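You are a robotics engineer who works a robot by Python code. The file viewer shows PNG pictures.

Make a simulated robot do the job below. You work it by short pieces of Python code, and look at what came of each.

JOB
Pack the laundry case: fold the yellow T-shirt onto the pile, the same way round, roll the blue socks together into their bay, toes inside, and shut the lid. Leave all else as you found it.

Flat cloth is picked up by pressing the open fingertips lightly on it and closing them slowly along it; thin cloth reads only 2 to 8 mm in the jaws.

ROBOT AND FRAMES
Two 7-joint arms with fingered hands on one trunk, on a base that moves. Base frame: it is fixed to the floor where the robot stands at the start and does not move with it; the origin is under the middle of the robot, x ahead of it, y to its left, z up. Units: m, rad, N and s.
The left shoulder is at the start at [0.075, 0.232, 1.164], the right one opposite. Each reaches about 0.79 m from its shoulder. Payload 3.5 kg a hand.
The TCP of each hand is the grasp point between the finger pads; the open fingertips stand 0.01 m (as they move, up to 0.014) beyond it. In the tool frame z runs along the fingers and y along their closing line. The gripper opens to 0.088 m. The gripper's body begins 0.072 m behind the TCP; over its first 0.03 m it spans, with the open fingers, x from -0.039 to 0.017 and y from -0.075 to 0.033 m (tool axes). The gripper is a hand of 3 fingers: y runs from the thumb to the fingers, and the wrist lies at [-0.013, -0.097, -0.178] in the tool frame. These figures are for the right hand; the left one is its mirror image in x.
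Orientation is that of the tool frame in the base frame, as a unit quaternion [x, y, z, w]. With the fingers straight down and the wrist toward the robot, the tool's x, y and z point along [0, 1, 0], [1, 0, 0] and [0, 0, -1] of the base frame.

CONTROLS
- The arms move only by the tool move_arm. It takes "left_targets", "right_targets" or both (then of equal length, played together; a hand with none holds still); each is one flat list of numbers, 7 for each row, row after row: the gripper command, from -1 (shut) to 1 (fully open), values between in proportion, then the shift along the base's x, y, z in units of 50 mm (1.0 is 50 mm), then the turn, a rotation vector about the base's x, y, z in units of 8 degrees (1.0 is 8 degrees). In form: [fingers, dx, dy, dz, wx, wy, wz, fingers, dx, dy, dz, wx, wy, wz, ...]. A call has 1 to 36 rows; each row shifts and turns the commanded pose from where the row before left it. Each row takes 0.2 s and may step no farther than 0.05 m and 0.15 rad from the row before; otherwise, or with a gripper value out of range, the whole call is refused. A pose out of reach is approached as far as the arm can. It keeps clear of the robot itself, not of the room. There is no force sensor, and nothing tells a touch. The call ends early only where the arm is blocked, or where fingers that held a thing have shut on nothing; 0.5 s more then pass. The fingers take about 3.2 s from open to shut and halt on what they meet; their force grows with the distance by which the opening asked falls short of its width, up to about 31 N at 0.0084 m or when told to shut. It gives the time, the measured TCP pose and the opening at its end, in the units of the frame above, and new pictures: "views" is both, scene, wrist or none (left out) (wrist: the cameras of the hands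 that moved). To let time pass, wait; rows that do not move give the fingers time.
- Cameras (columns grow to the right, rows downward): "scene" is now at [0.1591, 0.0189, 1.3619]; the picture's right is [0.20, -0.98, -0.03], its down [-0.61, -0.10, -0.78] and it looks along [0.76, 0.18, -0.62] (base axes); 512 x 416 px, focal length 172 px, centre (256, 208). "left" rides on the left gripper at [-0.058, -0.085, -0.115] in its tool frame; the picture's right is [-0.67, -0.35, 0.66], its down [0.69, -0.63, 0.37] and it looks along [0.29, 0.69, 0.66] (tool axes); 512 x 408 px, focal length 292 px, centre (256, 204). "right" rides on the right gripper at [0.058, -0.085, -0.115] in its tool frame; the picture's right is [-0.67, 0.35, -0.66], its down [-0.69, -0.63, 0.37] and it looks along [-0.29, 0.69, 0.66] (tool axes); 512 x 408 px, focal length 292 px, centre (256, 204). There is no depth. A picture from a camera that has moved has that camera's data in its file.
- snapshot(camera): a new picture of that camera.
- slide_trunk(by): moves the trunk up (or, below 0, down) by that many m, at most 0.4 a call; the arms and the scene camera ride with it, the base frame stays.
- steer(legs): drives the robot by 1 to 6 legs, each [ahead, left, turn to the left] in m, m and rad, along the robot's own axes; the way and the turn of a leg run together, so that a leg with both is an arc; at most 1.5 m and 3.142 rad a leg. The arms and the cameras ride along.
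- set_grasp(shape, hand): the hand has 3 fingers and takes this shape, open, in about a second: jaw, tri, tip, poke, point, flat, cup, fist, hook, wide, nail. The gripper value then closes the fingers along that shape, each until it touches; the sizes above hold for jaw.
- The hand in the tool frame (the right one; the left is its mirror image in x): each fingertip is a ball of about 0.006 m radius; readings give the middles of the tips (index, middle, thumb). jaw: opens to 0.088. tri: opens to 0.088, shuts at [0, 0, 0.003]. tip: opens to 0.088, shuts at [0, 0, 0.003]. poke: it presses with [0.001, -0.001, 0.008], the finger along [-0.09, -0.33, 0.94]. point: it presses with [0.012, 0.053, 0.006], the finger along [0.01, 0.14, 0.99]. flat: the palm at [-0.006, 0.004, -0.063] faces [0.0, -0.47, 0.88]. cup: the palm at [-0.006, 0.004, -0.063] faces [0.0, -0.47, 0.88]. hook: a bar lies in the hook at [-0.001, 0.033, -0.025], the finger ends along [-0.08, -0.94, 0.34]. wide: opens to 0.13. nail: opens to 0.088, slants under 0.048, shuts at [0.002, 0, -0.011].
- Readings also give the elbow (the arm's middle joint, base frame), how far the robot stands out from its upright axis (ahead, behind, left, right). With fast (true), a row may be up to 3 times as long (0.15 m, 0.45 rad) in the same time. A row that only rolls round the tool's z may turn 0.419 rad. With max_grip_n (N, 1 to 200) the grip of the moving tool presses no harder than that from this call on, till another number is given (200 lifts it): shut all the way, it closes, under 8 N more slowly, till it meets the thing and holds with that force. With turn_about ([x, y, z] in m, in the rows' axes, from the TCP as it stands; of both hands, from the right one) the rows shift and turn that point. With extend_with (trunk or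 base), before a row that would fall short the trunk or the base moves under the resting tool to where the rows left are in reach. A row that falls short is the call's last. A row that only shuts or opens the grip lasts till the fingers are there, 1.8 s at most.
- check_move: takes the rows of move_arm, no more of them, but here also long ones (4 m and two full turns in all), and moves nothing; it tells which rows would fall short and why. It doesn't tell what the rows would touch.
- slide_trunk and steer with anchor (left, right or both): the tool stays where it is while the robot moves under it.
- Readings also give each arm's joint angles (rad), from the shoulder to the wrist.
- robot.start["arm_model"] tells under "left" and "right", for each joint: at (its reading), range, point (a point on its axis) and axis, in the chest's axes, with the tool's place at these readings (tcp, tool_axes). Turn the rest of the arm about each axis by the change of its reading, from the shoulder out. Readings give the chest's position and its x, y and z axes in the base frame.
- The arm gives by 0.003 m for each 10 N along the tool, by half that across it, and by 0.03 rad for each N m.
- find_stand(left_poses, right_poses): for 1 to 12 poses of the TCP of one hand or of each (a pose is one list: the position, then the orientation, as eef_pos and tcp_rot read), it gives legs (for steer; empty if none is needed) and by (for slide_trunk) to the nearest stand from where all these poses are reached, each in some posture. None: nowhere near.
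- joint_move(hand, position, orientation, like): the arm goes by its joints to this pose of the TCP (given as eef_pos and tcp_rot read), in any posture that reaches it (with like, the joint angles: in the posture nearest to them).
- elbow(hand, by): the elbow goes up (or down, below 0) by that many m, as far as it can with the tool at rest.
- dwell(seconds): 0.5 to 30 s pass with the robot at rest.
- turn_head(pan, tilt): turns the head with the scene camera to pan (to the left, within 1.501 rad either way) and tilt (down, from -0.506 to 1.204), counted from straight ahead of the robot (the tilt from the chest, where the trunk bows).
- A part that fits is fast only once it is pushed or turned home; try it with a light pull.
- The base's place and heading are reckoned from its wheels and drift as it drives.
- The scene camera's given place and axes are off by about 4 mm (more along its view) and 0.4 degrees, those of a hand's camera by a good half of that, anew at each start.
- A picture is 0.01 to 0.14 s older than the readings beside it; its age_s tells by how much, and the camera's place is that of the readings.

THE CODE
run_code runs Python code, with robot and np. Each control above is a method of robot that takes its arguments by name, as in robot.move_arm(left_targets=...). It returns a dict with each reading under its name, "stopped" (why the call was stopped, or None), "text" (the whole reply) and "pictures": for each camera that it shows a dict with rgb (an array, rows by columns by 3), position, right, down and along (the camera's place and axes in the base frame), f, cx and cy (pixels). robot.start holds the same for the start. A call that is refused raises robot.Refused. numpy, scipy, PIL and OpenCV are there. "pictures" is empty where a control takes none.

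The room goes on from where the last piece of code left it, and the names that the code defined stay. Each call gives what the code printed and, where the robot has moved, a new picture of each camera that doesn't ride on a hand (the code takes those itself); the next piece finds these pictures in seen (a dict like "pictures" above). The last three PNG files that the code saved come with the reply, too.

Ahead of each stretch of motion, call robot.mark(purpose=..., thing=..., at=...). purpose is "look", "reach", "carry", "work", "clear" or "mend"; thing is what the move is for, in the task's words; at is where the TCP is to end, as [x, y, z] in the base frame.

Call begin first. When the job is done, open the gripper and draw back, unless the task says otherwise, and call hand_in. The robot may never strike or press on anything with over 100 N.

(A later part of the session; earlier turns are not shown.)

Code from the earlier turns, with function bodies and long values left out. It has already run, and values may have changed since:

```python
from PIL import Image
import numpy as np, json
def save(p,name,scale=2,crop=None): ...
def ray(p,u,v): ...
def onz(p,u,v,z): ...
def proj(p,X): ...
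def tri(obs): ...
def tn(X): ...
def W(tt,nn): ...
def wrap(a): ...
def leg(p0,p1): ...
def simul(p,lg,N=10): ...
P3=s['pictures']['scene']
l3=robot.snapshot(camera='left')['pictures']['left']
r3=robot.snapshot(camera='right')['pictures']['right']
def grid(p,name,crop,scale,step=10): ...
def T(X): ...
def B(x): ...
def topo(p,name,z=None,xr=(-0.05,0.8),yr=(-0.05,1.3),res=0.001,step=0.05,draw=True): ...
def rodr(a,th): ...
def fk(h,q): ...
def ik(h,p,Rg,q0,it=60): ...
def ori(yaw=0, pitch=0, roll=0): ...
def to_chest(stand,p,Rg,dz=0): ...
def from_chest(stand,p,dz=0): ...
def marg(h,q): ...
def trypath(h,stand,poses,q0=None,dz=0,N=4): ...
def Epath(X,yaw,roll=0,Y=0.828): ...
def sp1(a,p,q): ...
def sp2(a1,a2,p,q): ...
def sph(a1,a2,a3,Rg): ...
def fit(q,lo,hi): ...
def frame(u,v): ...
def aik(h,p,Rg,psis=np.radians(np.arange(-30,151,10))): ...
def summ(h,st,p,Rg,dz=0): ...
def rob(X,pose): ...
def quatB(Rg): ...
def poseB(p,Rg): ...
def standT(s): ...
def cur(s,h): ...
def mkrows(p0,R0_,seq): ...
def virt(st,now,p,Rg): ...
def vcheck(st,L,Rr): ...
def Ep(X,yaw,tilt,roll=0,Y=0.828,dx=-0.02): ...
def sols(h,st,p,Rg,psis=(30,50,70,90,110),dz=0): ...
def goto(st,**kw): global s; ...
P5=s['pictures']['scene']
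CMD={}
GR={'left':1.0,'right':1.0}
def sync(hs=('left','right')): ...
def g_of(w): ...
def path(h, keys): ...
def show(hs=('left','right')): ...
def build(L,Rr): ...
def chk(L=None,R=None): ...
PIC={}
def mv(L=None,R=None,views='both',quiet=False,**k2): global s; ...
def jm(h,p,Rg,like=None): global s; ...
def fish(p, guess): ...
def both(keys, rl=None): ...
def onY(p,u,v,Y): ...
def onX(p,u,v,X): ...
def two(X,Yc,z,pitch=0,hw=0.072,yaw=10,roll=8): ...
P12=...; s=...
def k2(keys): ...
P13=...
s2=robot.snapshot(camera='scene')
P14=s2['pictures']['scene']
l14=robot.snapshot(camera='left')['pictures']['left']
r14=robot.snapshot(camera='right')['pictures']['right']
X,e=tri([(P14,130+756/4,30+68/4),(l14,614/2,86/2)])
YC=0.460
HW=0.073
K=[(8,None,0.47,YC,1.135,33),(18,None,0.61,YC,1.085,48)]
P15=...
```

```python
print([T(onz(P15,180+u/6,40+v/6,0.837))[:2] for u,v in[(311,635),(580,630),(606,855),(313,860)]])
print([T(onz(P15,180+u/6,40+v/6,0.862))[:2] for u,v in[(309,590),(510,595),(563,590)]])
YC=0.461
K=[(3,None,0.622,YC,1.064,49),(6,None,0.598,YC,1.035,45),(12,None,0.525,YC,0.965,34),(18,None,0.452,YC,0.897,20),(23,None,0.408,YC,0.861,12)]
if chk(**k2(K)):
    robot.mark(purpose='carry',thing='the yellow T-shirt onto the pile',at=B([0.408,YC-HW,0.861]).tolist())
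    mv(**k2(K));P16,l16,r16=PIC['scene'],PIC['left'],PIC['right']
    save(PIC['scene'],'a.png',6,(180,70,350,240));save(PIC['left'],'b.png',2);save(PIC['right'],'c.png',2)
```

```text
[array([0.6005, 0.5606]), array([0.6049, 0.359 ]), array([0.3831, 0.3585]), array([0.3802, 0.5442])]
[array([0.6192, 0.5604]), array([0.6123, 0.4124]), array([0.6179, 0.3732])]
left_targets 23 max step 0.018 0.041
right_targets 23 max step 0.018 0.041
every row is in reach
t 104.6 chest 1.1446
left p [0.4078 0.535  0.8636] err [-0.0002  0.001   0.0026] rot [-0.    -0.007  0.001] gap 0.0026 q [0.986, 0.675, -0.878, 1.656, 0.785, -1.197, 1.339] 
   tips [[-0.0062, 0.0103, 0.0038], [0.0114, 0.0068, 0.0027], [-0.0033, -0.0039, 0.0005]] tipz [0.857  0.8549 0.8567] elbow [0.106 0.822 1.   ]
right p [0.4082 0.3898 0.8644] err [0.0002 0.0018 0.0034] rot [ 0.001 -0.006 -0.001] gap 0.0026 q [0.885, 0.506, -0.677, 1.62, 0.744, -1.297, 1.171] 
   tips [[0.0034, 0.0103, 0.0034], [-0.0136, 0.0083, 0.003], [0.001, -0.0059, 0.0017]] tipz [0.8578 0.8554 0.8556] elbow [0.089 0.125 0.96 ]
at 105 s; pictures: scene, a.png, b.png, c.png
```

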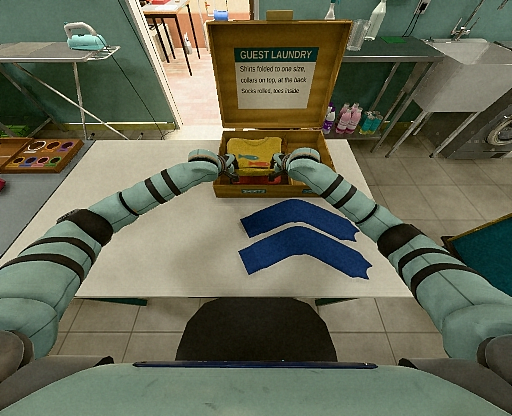

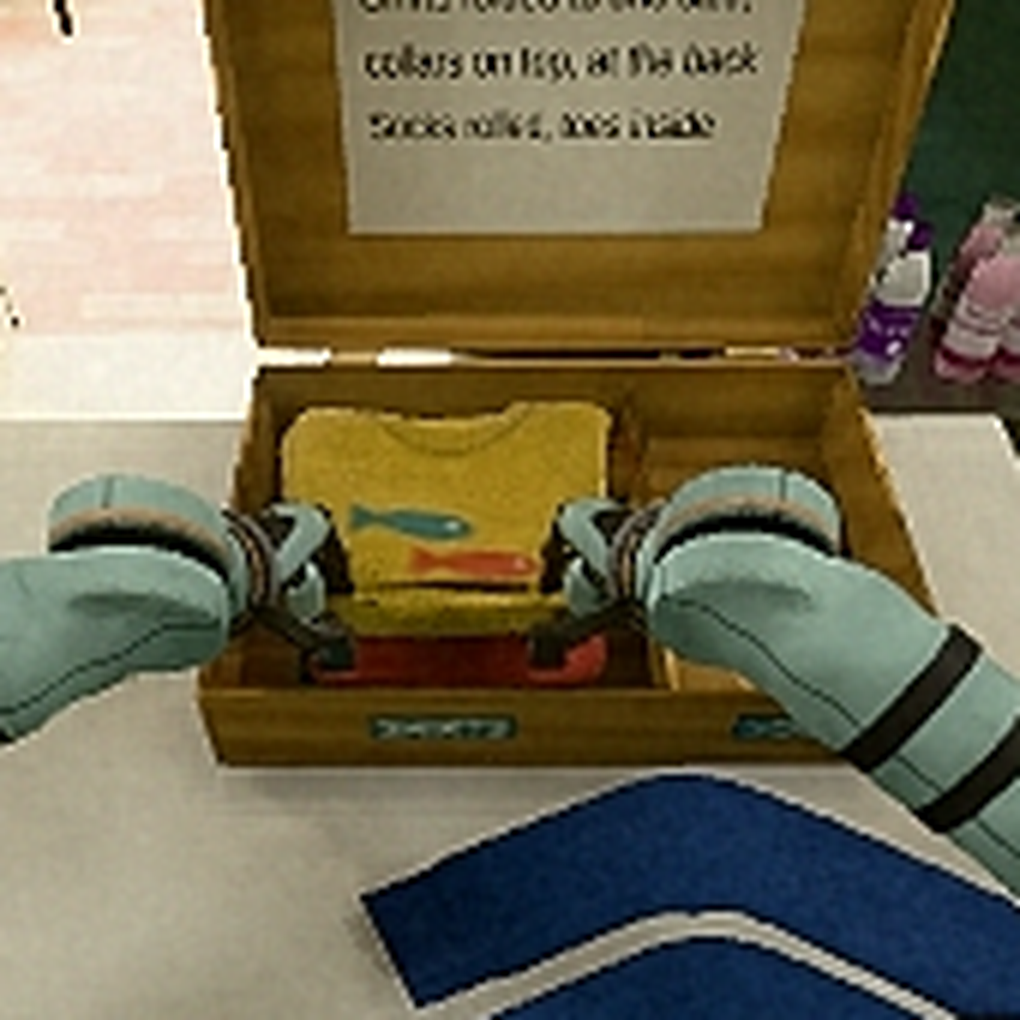

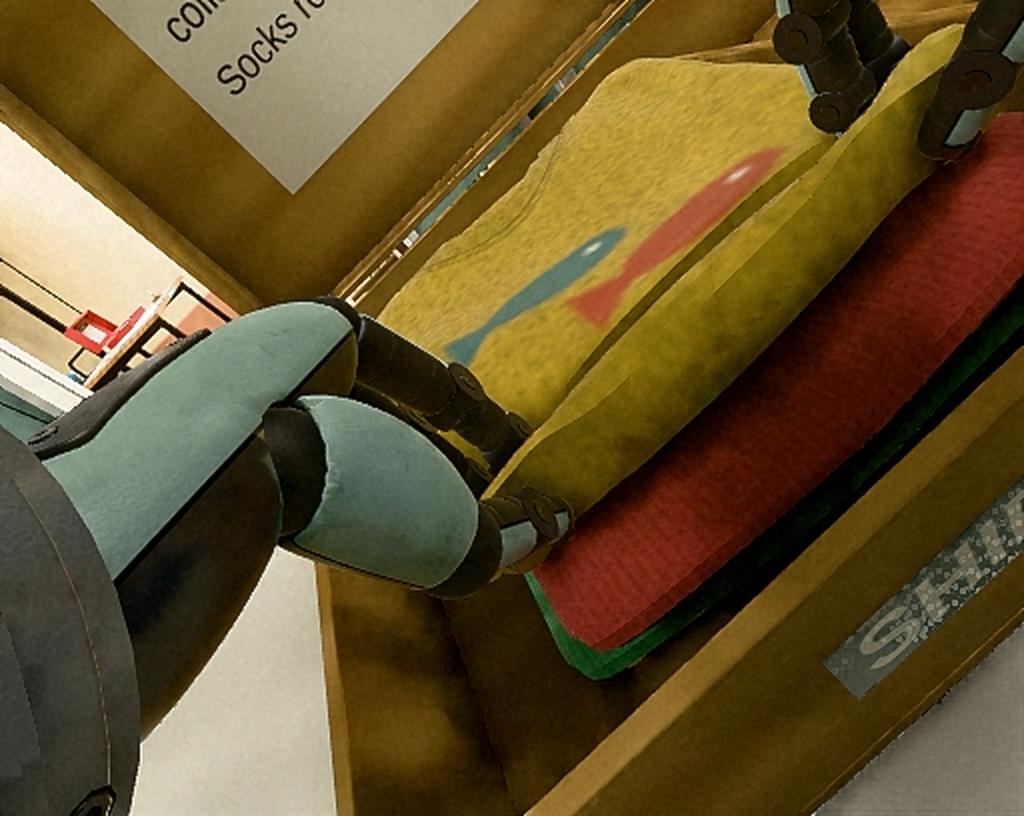

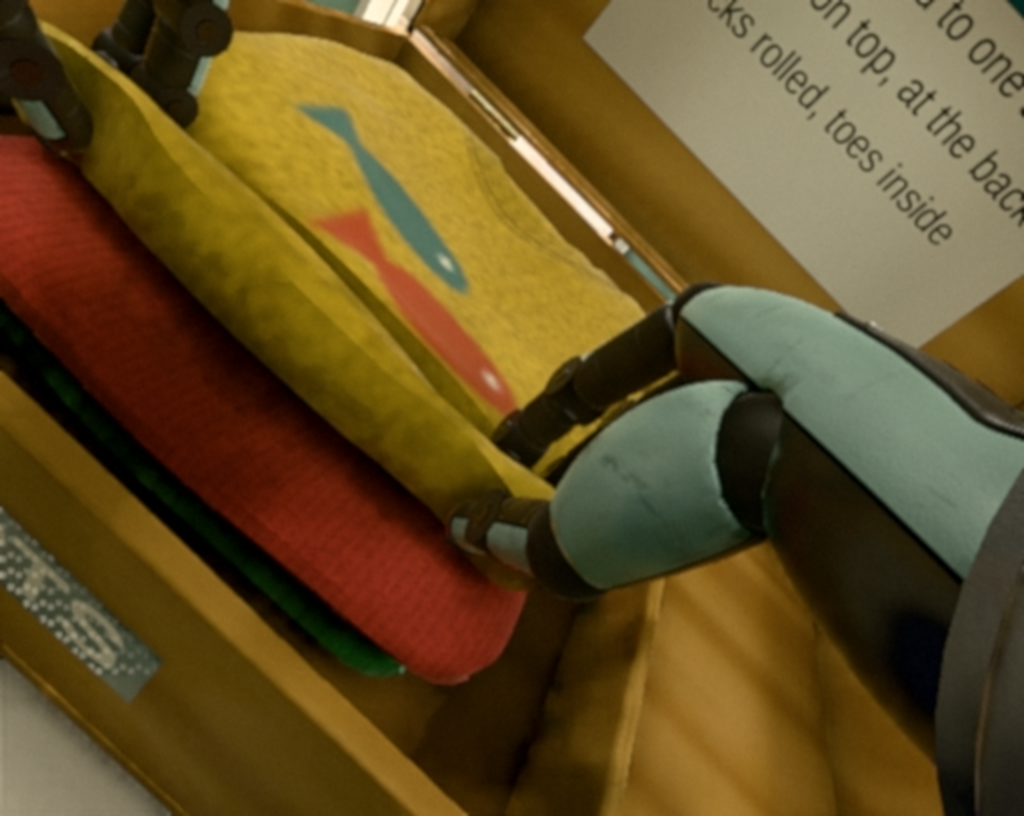

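```python
X,e=tri([(l16,736/2,176/2),(r16,489/2,380/2)]);print('red fish eye',T(X),e)
X,e=tri([(l16,592/2,247/2),(r16,448/2,263/2)]);print('teal fish eye',T(X),e)
X,e=tri([(l16,590/2,645/2),(P15,180+316/6,40+858/6)]);print('pile FL',T(X),e)
X,e=tri([(r16,455/2,680/2),(P15,180+603/6,40+853/6)]);print('pile FR',T(X),e)
X,e=tri([(l16,628/2,60/2),(P16,180+606/6,70+410/6)]);print('yellow BR',T(X),e)
X,e=tri([(l16,526/2,815/2),(P15,180+300/6,40+872/6)]);print('rim',T(X),e)
for z in(0.84,0.85): print(z,T(onz(l16,295,322,z)),T(onz(r16,227,340,z)))
for z in(0.855,0.865): print(z,[T(onz(P16,180+u/6,70+v/6,z))[:2] for u,v in[(300,410),(378,408),(520,403),(606,408),(280,450),(612,450)]])
```

```text
red fish eye [0.4591 0.4163 0.8634] [array([0.1, 0.1]), array([ 0.1, -0.2])]
teal fish eye [0.4925 0.4588 0.8663] [array([-0.1, -0.1]), array([-0.1,  0.1])]
pile FL [0.3788 0.5437 0.8457] [array([8.6, 2.1]), array([-0.7, -0.9])]
pile FR [0.4115 0.3549 0.8047] [array([ 2. , -0.7]), array([-0.2,  0.3])]
yellow BR [0.6182 0.344  0.8655] [array([ 3.5, -0.2]), array([-0.5, -0.7])]
rim [0.3241 0.5432 0.9008] [array([28.6, 14.2]), array([-1. , -1.8])]
0.84 [0.3874 0.5482 0.84  ] [0.3841 0.3686 0.84  ]
0.85 [0.3798 0.5453 0.85  ] [0.3769 0.3722 0.85  ]
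0.855 [array([0.6298, 0.5691]), array([0.6318, 0.5106]), array([0.6372, 0.4036]), array([0.6306, 0.3392]), array([0.5832, 0.5801]), array([0.5815, 0.3391])]
0.865 [array([0.6156, 0.5668]), array([0.6176, 0.5095]), array([0.6228, 0.4047]), array([0.6164, 0.3417]), array([0.5699, 0.5775]), array([0.5683, 0.3415])]
at 105 s; pictures: none, as the robot has not moved
```

```python
K=[(2,g_of(0.008),0.406,YC,0.867,12),(7,g_of(0.03),0.398,YC,0.870,12),(11,g_of(0.034),0.376,YC,0.893,12),(17,None,0.37,YC,0.97,5,0.10)]
if chk(**k2(K)):
    robot.mark(purpose='clear',thing='the yellow T-shirt',at=B([0.37,YC-0.1,0.97]).tolist())
    mv(**k2(K));P17,l17,r17=PIC['scene'],PIC['left'],PIC['right']
    save(PIC['scene'],'a.png',6,(180,70,350,240));save(PIC['left'],'b.png',2);save(PIC['right'],'c.png',2)
```

```text
left_targets 17 max step 0.018 0.02
right_targets 17 max step 0.018 0.02
every row is in reach
t 108.6 chest 1.1447
left p [0.3695 0.5623 0.9701] err [-0.0005  0.0013  0.0001] rot [-0.004 -0.    -0.003] gap 0.0339 q [1.133, 0.857, -0.773, 1.874, 1.276, -1.555, 1.438] 
   tips [[-0.0051, 0.0226, 0.0031], [0.0093, 0.0232, 0.003], [0.0003, -0.0228, 0.0017]] tipz [0.9638 0.9619 0.9604] elbow [0.117 0.856 1.065]
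right p [0.3694 0.3624 0.9699] err [-0.0006  0.0014 -0.0001] rot [-0.001 -0.006  0.003] gap 0.0323 q [1.002, 0.618, -0.531, 1.845, 1.211, -1.791, 1.349] 
   tips [[0.0058, 0.0232, 0.0041], [-0.0089, 0.023, 0.0039], [0.0, -0.0229, 0.0023]] tipz [0.9628 0.961  0.9595] elbow [0.11  0.101 1.005]
at 109 s; pictures: scene, a.png, b.png, c.png
```

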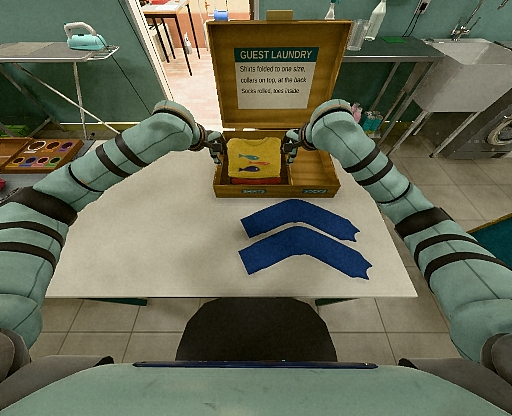

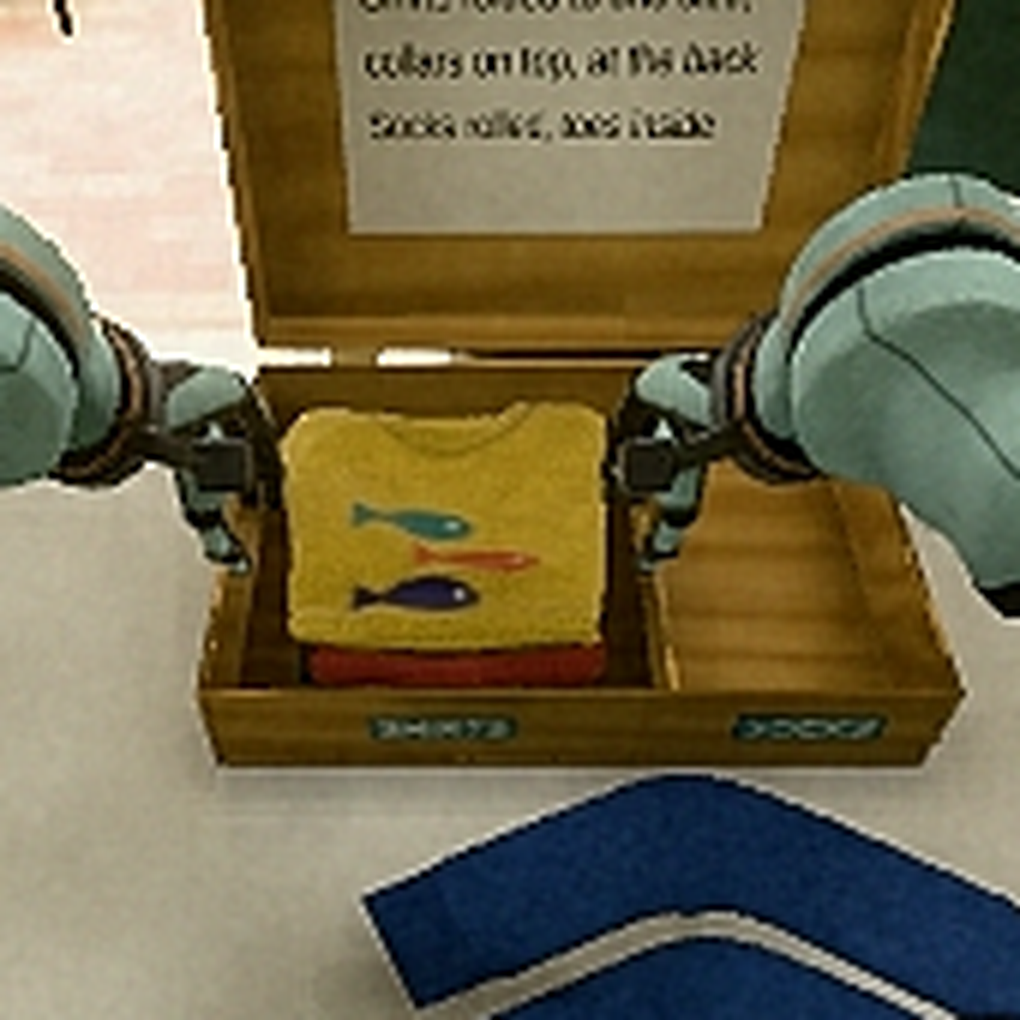

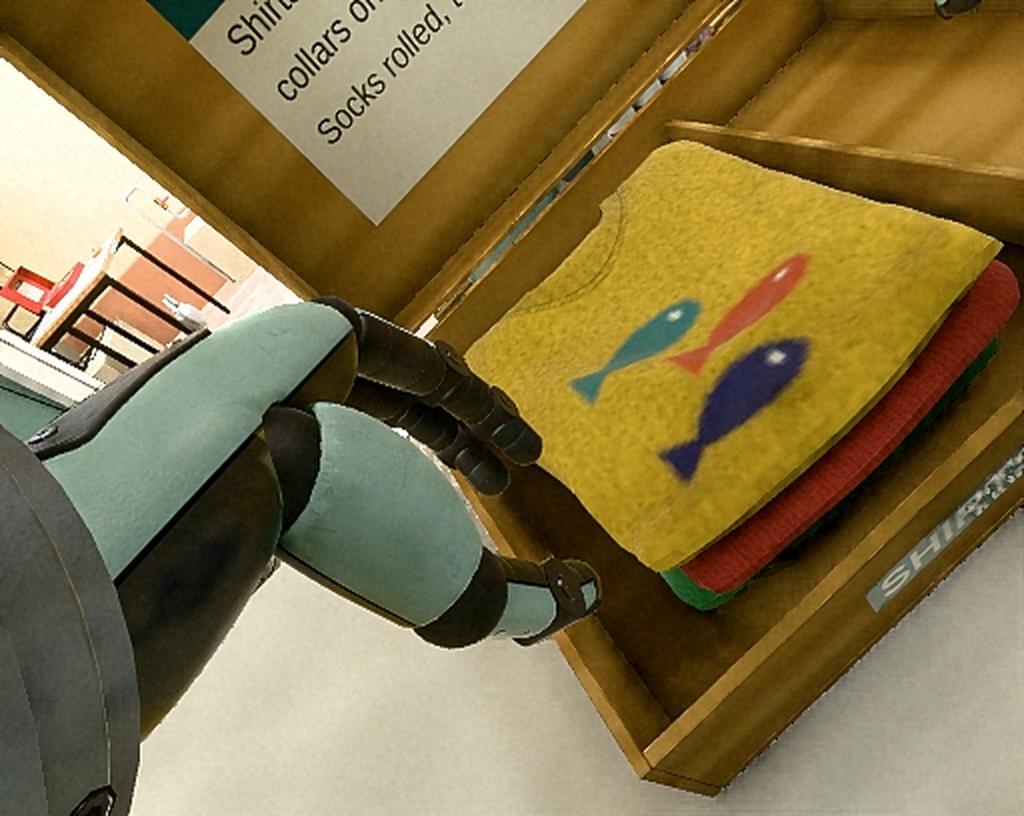

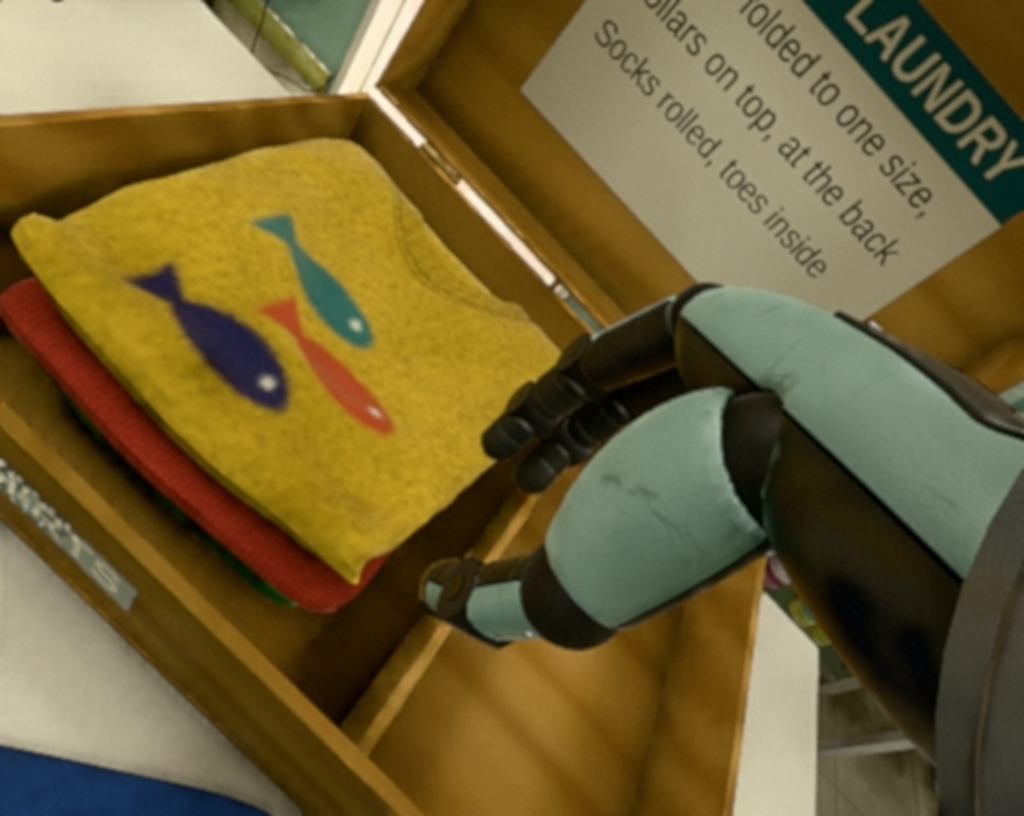

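```python
for nm,o in dict(FR=[(l17,1003/2,245/2),(r17,358/2,584/2)],FL=[(l17,660/2,572/2),(r17,12/2,232/2)],blue=[(l17,777/2,357/2),(r17,267/2,383/2)],red=[(l17,781/2,273/2),(r17,374/2,412/2)],teal=[(l17,676/2,315/2),(r17,355/2,325/2)],collarR=[(l17,600/2,207/2),(r17,515/2,303/2)],redFR=[(l17,1012/2,280/2),(r17,330/2,608/2)],redFL=[(l17,712/2,592/2),(r17,2/2,305/2)],caseBL=[(l17,418/2,340/2),(r17,366/2,93/2)]).items():
    X,e=tri(o);print(nm,T(X),e)
print('rim FL',[T(onz(l17,641/2,775/2,z)) for z in(0.868,0.872)],T(onz(l17,714/2,797/2,0.8)))
kw=dict(z=0.862,xr=(0.32,0.70),yr=(0.28,0.64),res=0.0007,step=0.025)
Image.fromarray(np.hstack([topo(l17,None,**kw),topo(r17,None,**kw),topo(P17,None,**kw)])).save('a.png')
kw['z']=0.84
Image.fromarray(np.hstack([topo(l3,None,**kw),topo(P15,None,**kw)])).save('b.png')
```

```text
FR [0.3973 0.3651 0.8528] [array([0.4, 0.2]), array([ 0.3, -0.3])]
FL [0.3939 0.5576 0.8647] [array([1.6, 1.6]), array([ 2.1, -1.3])]
blue [0.4266 0.4554 0.8666] [array([0.8, 0.7]), array([ 0.8, -0.7])]
red [0.4601 0.4169 0.8652] [array([0.7, 0.6]), array([ 0.7, -0.6])]
teal [0.4927 0.4594 0.8649] [array([0.3, 0.3]), array([ 0.4, -0.4])]
collarR [0.6219 0.4168 0.8656] [array([-0.2, -0.1]), array([-0.1,  0.1])]
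redFR [0.3935 0.3651 0.8316] [array([1.9, 1. ]), array([ 1.4, -1.5])]
redFL [0.3869 0.5494 0.8337] [array([2.5, 2.4]), array([ 3.2, -1.9])]
caseBL [0.5961 0.568  0.9091] [array([1. , 0.9]), array([ 0.9, -1.1])]
rim FL [array([0.3456, 0.6095, 0.868 ]), array([0.3442, 0.6082, 0.872 ])] [0.3446 0.61   0.8   ]
at 109 s; pictures: a.png, b.png
```

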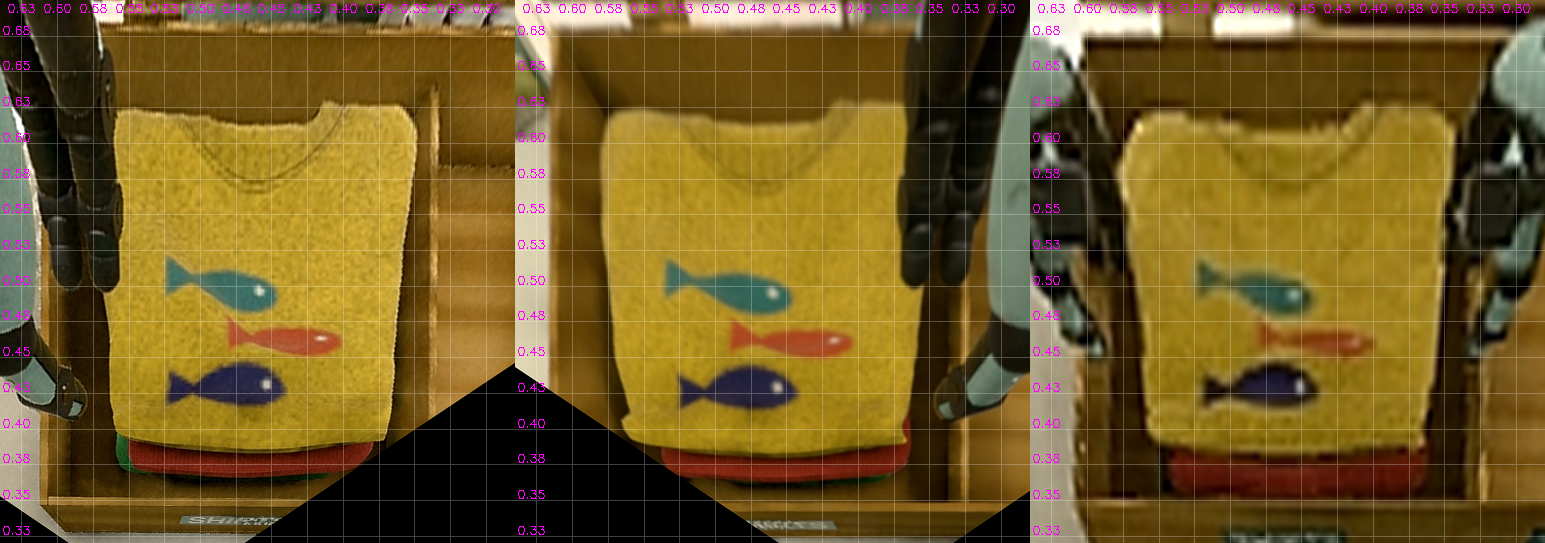

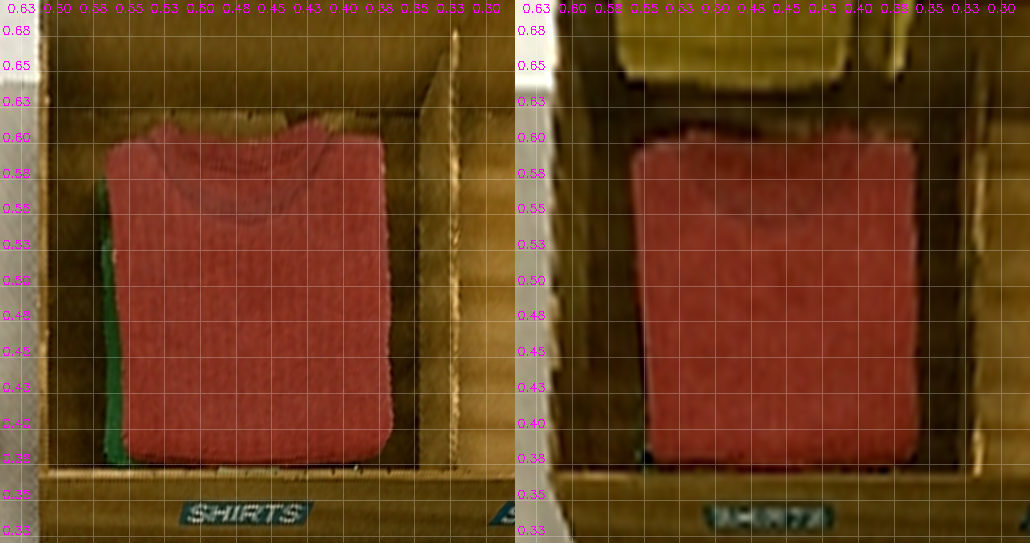

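```python
def tk(X,hw,z,pitch,yaw,roll,Yc=0.461): return two(X,Yc,z,pitch,hw,yaw,roll)
for X,pitch,yaw,roll in[(0.555,0,0,30),(0.545,4,0,30),(0.53,4,0,30),(0.585,30,10,30),(0.585,20,10,30),(0.62,0,0,30),(0.70,0,0,30),(0.78,0,0,30)]:
    a,b=tk(X,0.09,0.858,pitch,yaw,roll)
    c=robot.check_move(left_targets=mkrows(*CMD['left'],[(0,*a)]),right_targets=mkrows(*CMD['right'],[(0,*b)]))
    print(X,pitch,yaw,roll,summ('right',standT(s),*b),'\n   ',c['text'].split('\n')[0])
for X in(0.555,0.62,0.70):
    a,b=tk(X,0.09,0.858,0,0,30);print(X,robot.find_stand(left_poses=[poseB(*a)],right_poses=[poseB(*b)])['text'])
```

```text
0.555 0 0 30 d0.61 +[] -[] 
    left hand would fall short: row 1 (row 1: the arm is stretched; short by 0.009 m and 0.017 rad; the last pose is in reach with the trunk moved by -0.1 m; with extend_with the robot looks for a place from which the rows are in reach)
0.545 4 0 30 d0.59 +[] -[] 
    every row is in reach
0.53 4 0 30 d0.58 +[80..150] -[-30..150] 
    every row is in reach
0.585 30 10 30 d0.62 +[] -[] 
    left hand would fall short: row 1 (row 1: the arm is stretched; short by 0.018 m and 0.035 rad; the last pose is in reach with the trunk moved by -0.1 m; with extend_with the robot looks for a place from which the rows are in reach)
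0.585 20 10 30 d0.62 +[] -[] 
    left hand would fall short: row 1 (row 1: the arm is stretched; short by 0.024 m and 0.035 rad; the last pose is in reach with the trunk moved by -0.1 m; with extend_with the robot looks for a place from which the rows are in reach)
0.62 0 0 30 d0.67 +[] -[] 
    left hand would fall short: row 1 (row 1: the arm is stretched; short by 0.072 m and 0.105 rad; the last pose is in reach with the trunk moved by -0.15 m; with extend_with the robot looks for a place from which the rows are in reach)
0.7 0 0 30 d0.75 +[] -[] 
    left hand would fall short: row 1 (row 1: the arm is stretched; short by 0.15 m and 0.175 rad; no clear posture reaches the last pose from here; it does with the base 0.2 m ahead and 0.0 to the left; with extend_with the robot looks for a place from which the rows are in reach)
0.78 0 0 30 d0.83 +[] -[] 
    left hand would fall short: row 1 (row 1: the arm is stretched; short by 0.227 m and 0.227 rad; no clear posture reaches the last pose from here; it does with the base 0.2 m ahead and 0.0 to the left and the trunk moved by -0.15; with extend_with the robot looks for a place from which the rows are in reach)
0.555 legs: [[0.075, 0.0, 0.0]]
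by: -0.1
0.62 legs: [[0.975, 0.0, 0.0]]
by: -0.2
0.7 legs: [[0.975, 0.0, 0.0]]
by: -0.2
at 109 s; pictures: scene
```

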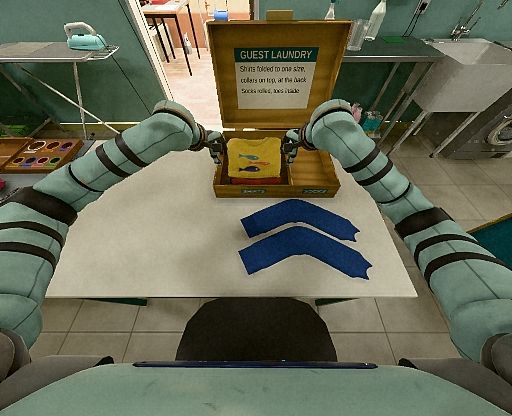

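```python
robot.mark(purpose='reach',thing='the spread sides of the yellow T-shirt',at=B([0.537,0.334,0.853]).tolist())
s=robot.set_grasp(shape='tip',hand='left');s=robot.set_grasp(shape='tip',hand='right');GR.update(left=1.0,right=1.0);show()
l18=robot.snapshot(camera='left')['pictures']['left'];r18=robot.snapshot(camera='right')['pictures']['right']
save(l18,'b.png',2);save(r18,'c.png',2)
X,e=tri([(l17,667/2,122/2),(P15,180+628/6,40+575/6),(r3,473/2,226/2)]);print('div back',T(X),e)
# divider's top edge from two views
for z in(0.845,0.85,0.855): print(z,T(onz(l17,1000/2,168/2,z)),T(onz(l17,700/2,127/2,z)),T(onz(r17,365/2,748/2,z)),T(onz(r17,520/2,510/2,z)))
for z in(0.866,0.87,0.874): print(z,T(onz(r17,20/2,117/2,z)),T(onz(r17,340/2,97/2,z)),T(onz(l17,645/2,750/2,z)),T(onz(l17,570/2,635/2,z)))
```

```text
left p [0.3697 0.5624 0.9698] err [-0.0003  0.0014 -0.0002] rot [-0.002  0.    -0.003] gap 0.0819 q [1.133, 0.857, -0.775, 1.874, 1.274, -1.555, 1.438] 
   tips [[-0.0012, 0.0488, 0.002], [0.0067, -0.0029, -0.039], [0.0004, -0.0499, 0.001]] tipz [0.9662 1.0011 0.9584] elbow [0.117 0.856 1.065]
right p [0.3697 0.3625 0.9696] err [-0.0003  0.0015 -0.0004] rot [-0.001 -0.006  0.003] gap 0.088 q [1.002, 0.616, -0.531, 1.845, 1.21, -1.791, 1.349] 
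   tips [[0.001, 0.0483, 0.0011], [-0.0075, -0.0019, -0.0369], [-0.0002, -0.0497, 0.0009]] tipz [0.9671 0.9988 0.9581] elbow [0.11  0.101 1.004]
div back [0.6587 0.3224 0.8449] [array([3.3, 1.6]), array([-0.8,  0.2]), array([ 1.8, -1. ])]
0.845 [0.4293 0.3209 0.845 ] [0.6306 0.3209 0.845 ] [0.3563 0.3204 0.845 ] [0.5041 0.3232 0.845 ]
0.85 [0.426  0.3254 0.85  ] [0.623  0.3255 0.85  ] [0.3544 0.3218 0.85  ] [0.4991 0.3245 0.85  ]
0.855 [0.4226 0.3299 0.855 ] [0.6155 0.33   0.855 ] [0.3525 0.3232 0.855 ] [0.4941 0.3259 0.855 ]
0.866 [0.4314 0.6108 0.866 ] [0.6408 0.6088 0.866 ] [0.3511 0.604  0.866 ] [0.4039 0.6039 0.866 ]
0.87 [0.4284 0.6067 0.87  ] [0.6339 0.6047 0.87  ] [0.3496 0.6029 0.87  ] [0.4014 0.6027 0.87  ]
0.874 [0.4254 0.6026 0.874 ] [0.6271 0.6006 0.874 ] [0.3481 0.6017 0.874 ] [0.3989 0.6015 0.874 ]
at 110 s; pictures: scene, b.png, c.png
```

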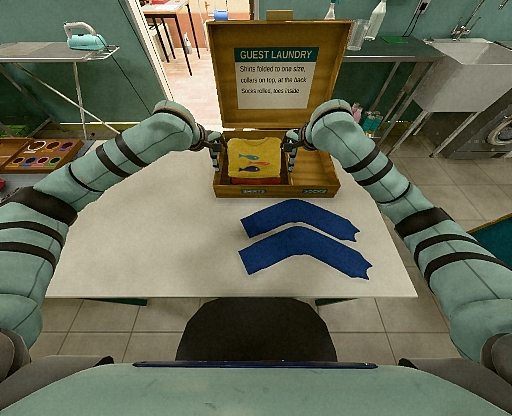

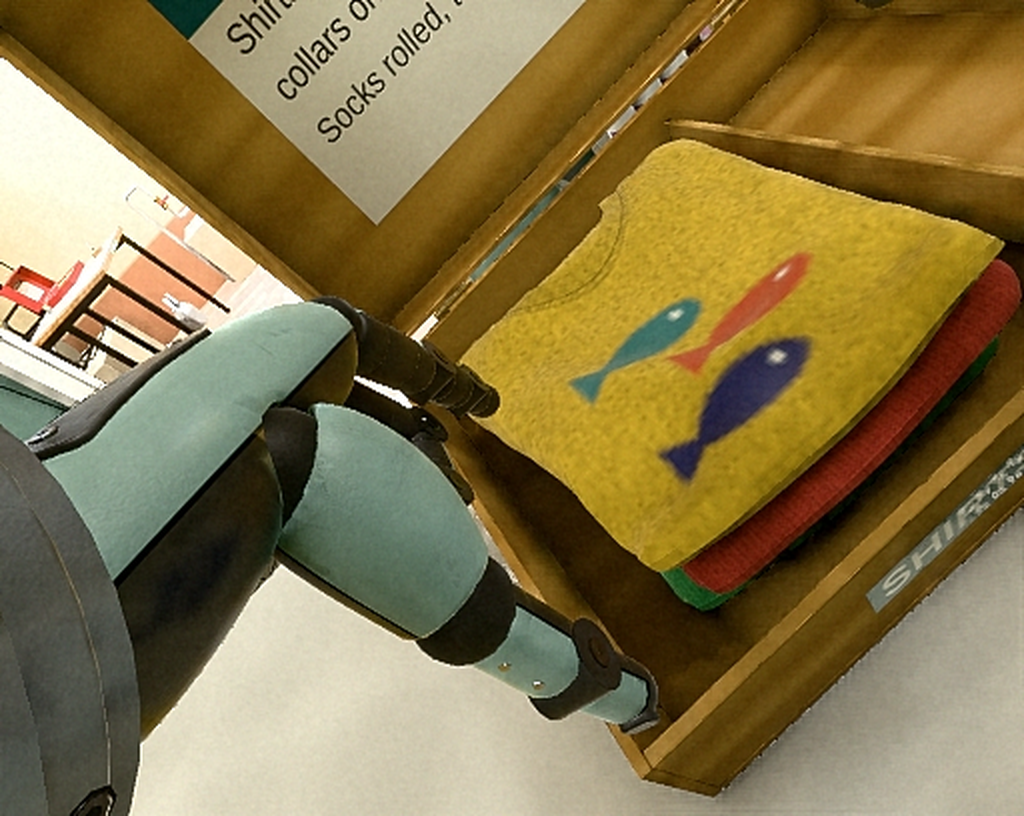

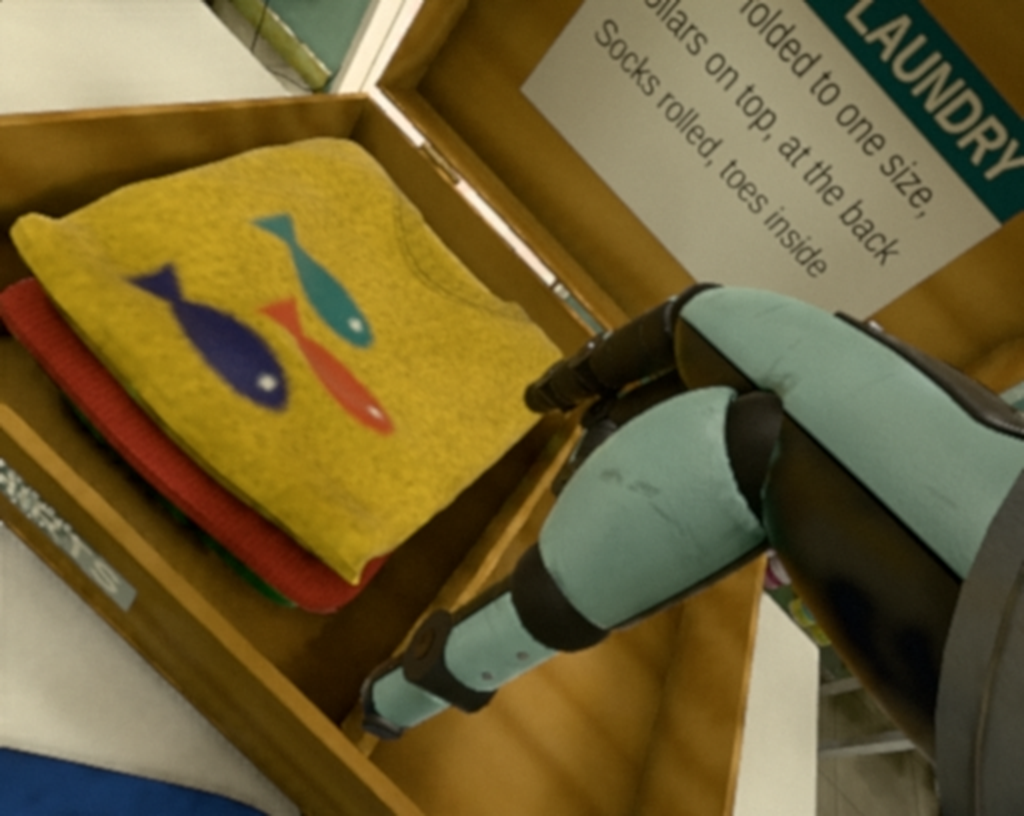

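```python
sync()
def tk2(keys):
    L=[];Rr=[]
    for row,X,hw,z,pitch,yaw,roll in keys:
        a,b=tk(X,hw,z,pitch,yaw,roll,0.4615);L.append((row,None,*a));Rr.append((row,None,*b))
    return dict(L=L,R=Rr)
K=[(9,0.53,0.128,0.905,1,0,10),(14,0.537,0.128,0.855,0,0,10)]
K2=[(19,0.537,0.11,0.853,0,2,22),(24,0.535,0.097,0.853,0,6,32)]
if chk(**tk2(K+K2)):
    mv(**tk2(K));P19,l19,r19=PIC['scene'],PIC['left'],PIC['right']
    save(PIC['scene'],'a.png',6,(180,70,350,240));save(PIC['left'],'b.png',2);save(PIC['right'],'c.png',2)
```

```text
left_targets 24 max step 0.029 0.042
right_targets 24 max step 0.029 0.042
every row is in reach
t 114.5 chest 1.1447
left p [0.5387 0.5894 0.8544] err [ 0.0017 -0.0001 -0.0006] rot [ 0.001  0.003 -0.001] gap 0.0819 q [1.321, 0.401, -0.782, 0.621, 1.168, -1.011, 0.763] 
   tips [[-0.0012, 0.0488, 0.002], [0.0067, -0.0029, -0.039], [0.0004, -0.0499, 0.001]] tipz [0.8465 0.8857 0.8475] elbow [0.164 0.717 1.06 ]
right p [0.538  0.3328 0.855 ] err [ 0.001  -0.0007  0.    ] rot [-0.001  0.002 -0.   ] gap 0.0819 q [1.312, 0.304, -0.555, 0.564, 0.993, -1.054, 0.702] 
   tips [[0.0003, 0.0483, 0.0026], [-0.0067, -0.0032, -0.0406], [-0.0002, -0.0497, 0.0009]] tipz [0.8464 0.8878 0.8482] elbow [0.16  0.217 1.054]
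at 115 s; pictures: scene, a.png, b.png, c.png
```

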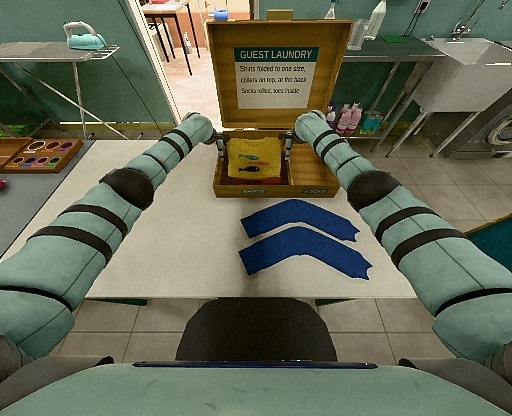

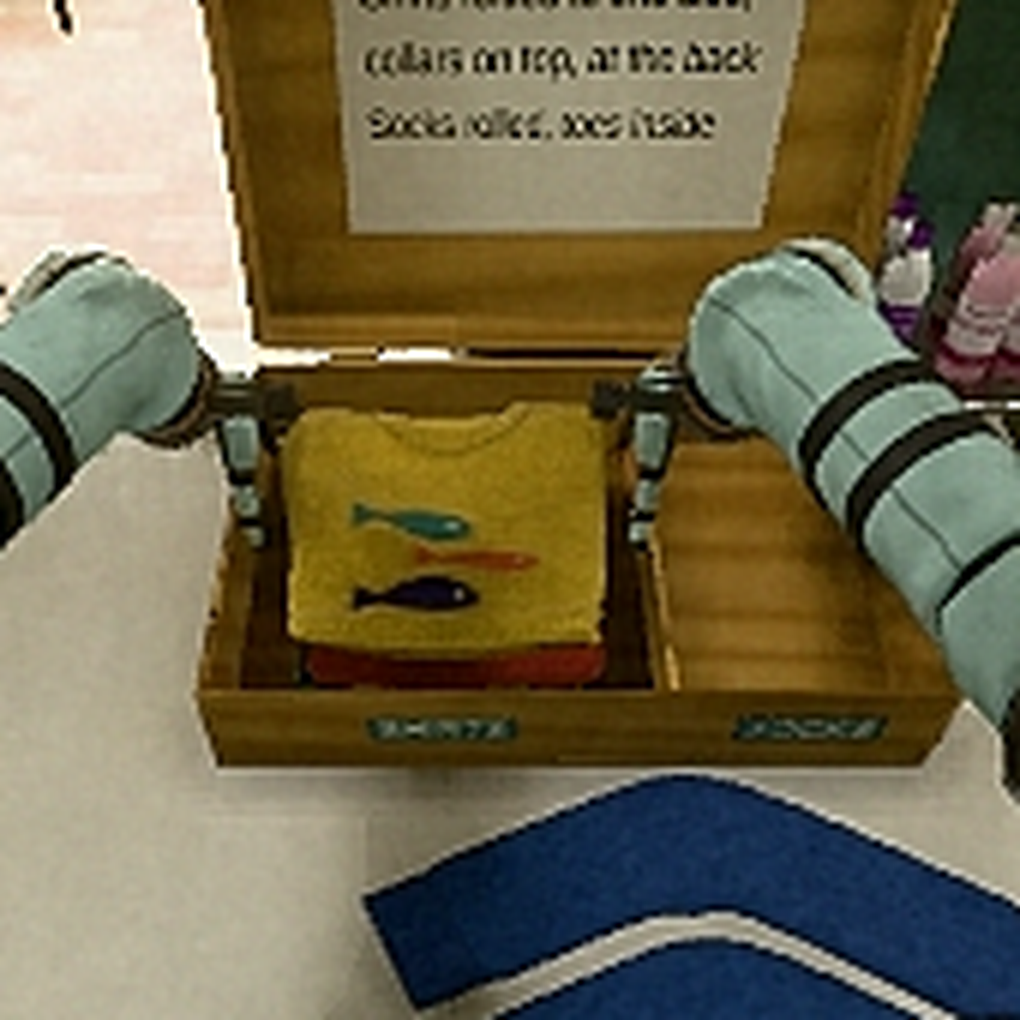

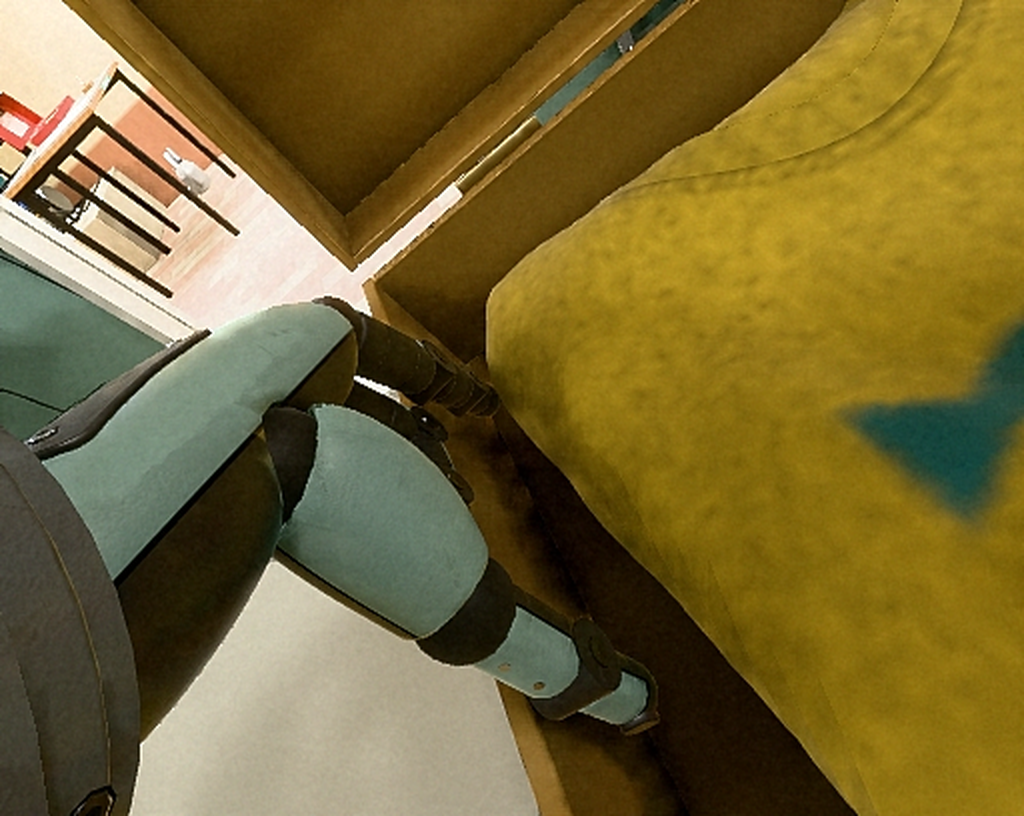

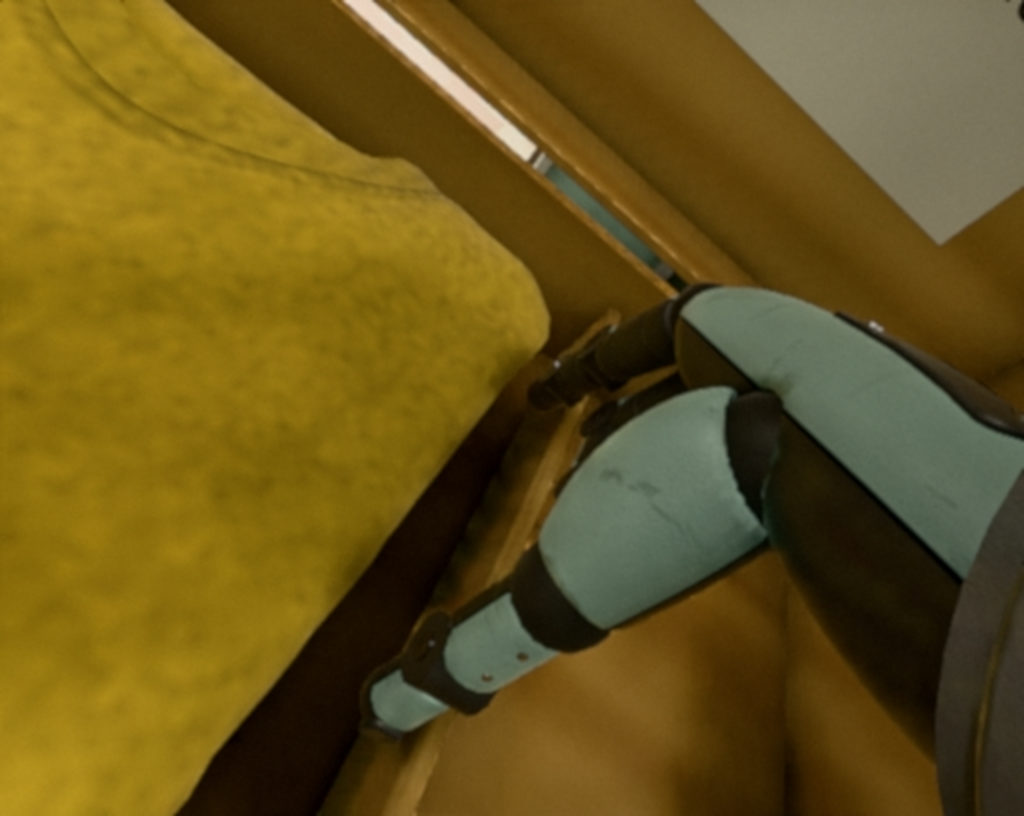

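```python
K2=[(5,0.537,0.112,0.853,0,2,21),(11,0.535,0.096,0.8535,0,6,32)]
robot.mark(purpose='work',thing='tuck in the sides of the yellow T-shirt',at=B([0.535,0.365,0.853]).tolist())
mv(**tk2(K2));P20,l20,r20=PIC['scene'],PIC['left'],PIC['right']
save(PIC['scene'],'a.png',6,(180,70,350,240));save(PIC['left'],'b.png',2);save(PIC['right'],'c.png',2)
```

```text
t 118.4 chest 1.1441
left p [0.5385 0.558  0.8534] err [ 0.0035  0.0005 -0.0001] rot [ 0.004 -0.002  0.01 ] gap 0.081 q [1.389, 0.278, -0.45, 0.185, 1.602, -0.887, 0.094] 
   tips [[-0.0012, 0.0488, 0.002], [0.0067, -0.0029, -0.039], [0.0004, -0.0499, 0.001]] tipz [0.8464 0.877  0.8463] elbow [0.17  0.681 1.076]
right p [0.5346 0.3632 0.8539] err [-0.0004 -0.0023  0.0004] rot [-0.039  0.006 -0.014] gap 0.0742 q [1.374, 0.241, -0.293, 0.248, 1.353, -0.922, 0.194] 
   tips [[0.0009, 0.0438, 0.003], [-0.0067, -0.0032, -0.0406], [-0.0002, -0.0497, 0.0009]] tipz [0.8453 0.8798 0.8475] elbow [0.165 0.234 1.071]
at 119 s; pictures: scene, a.png, b.png, c.png
```

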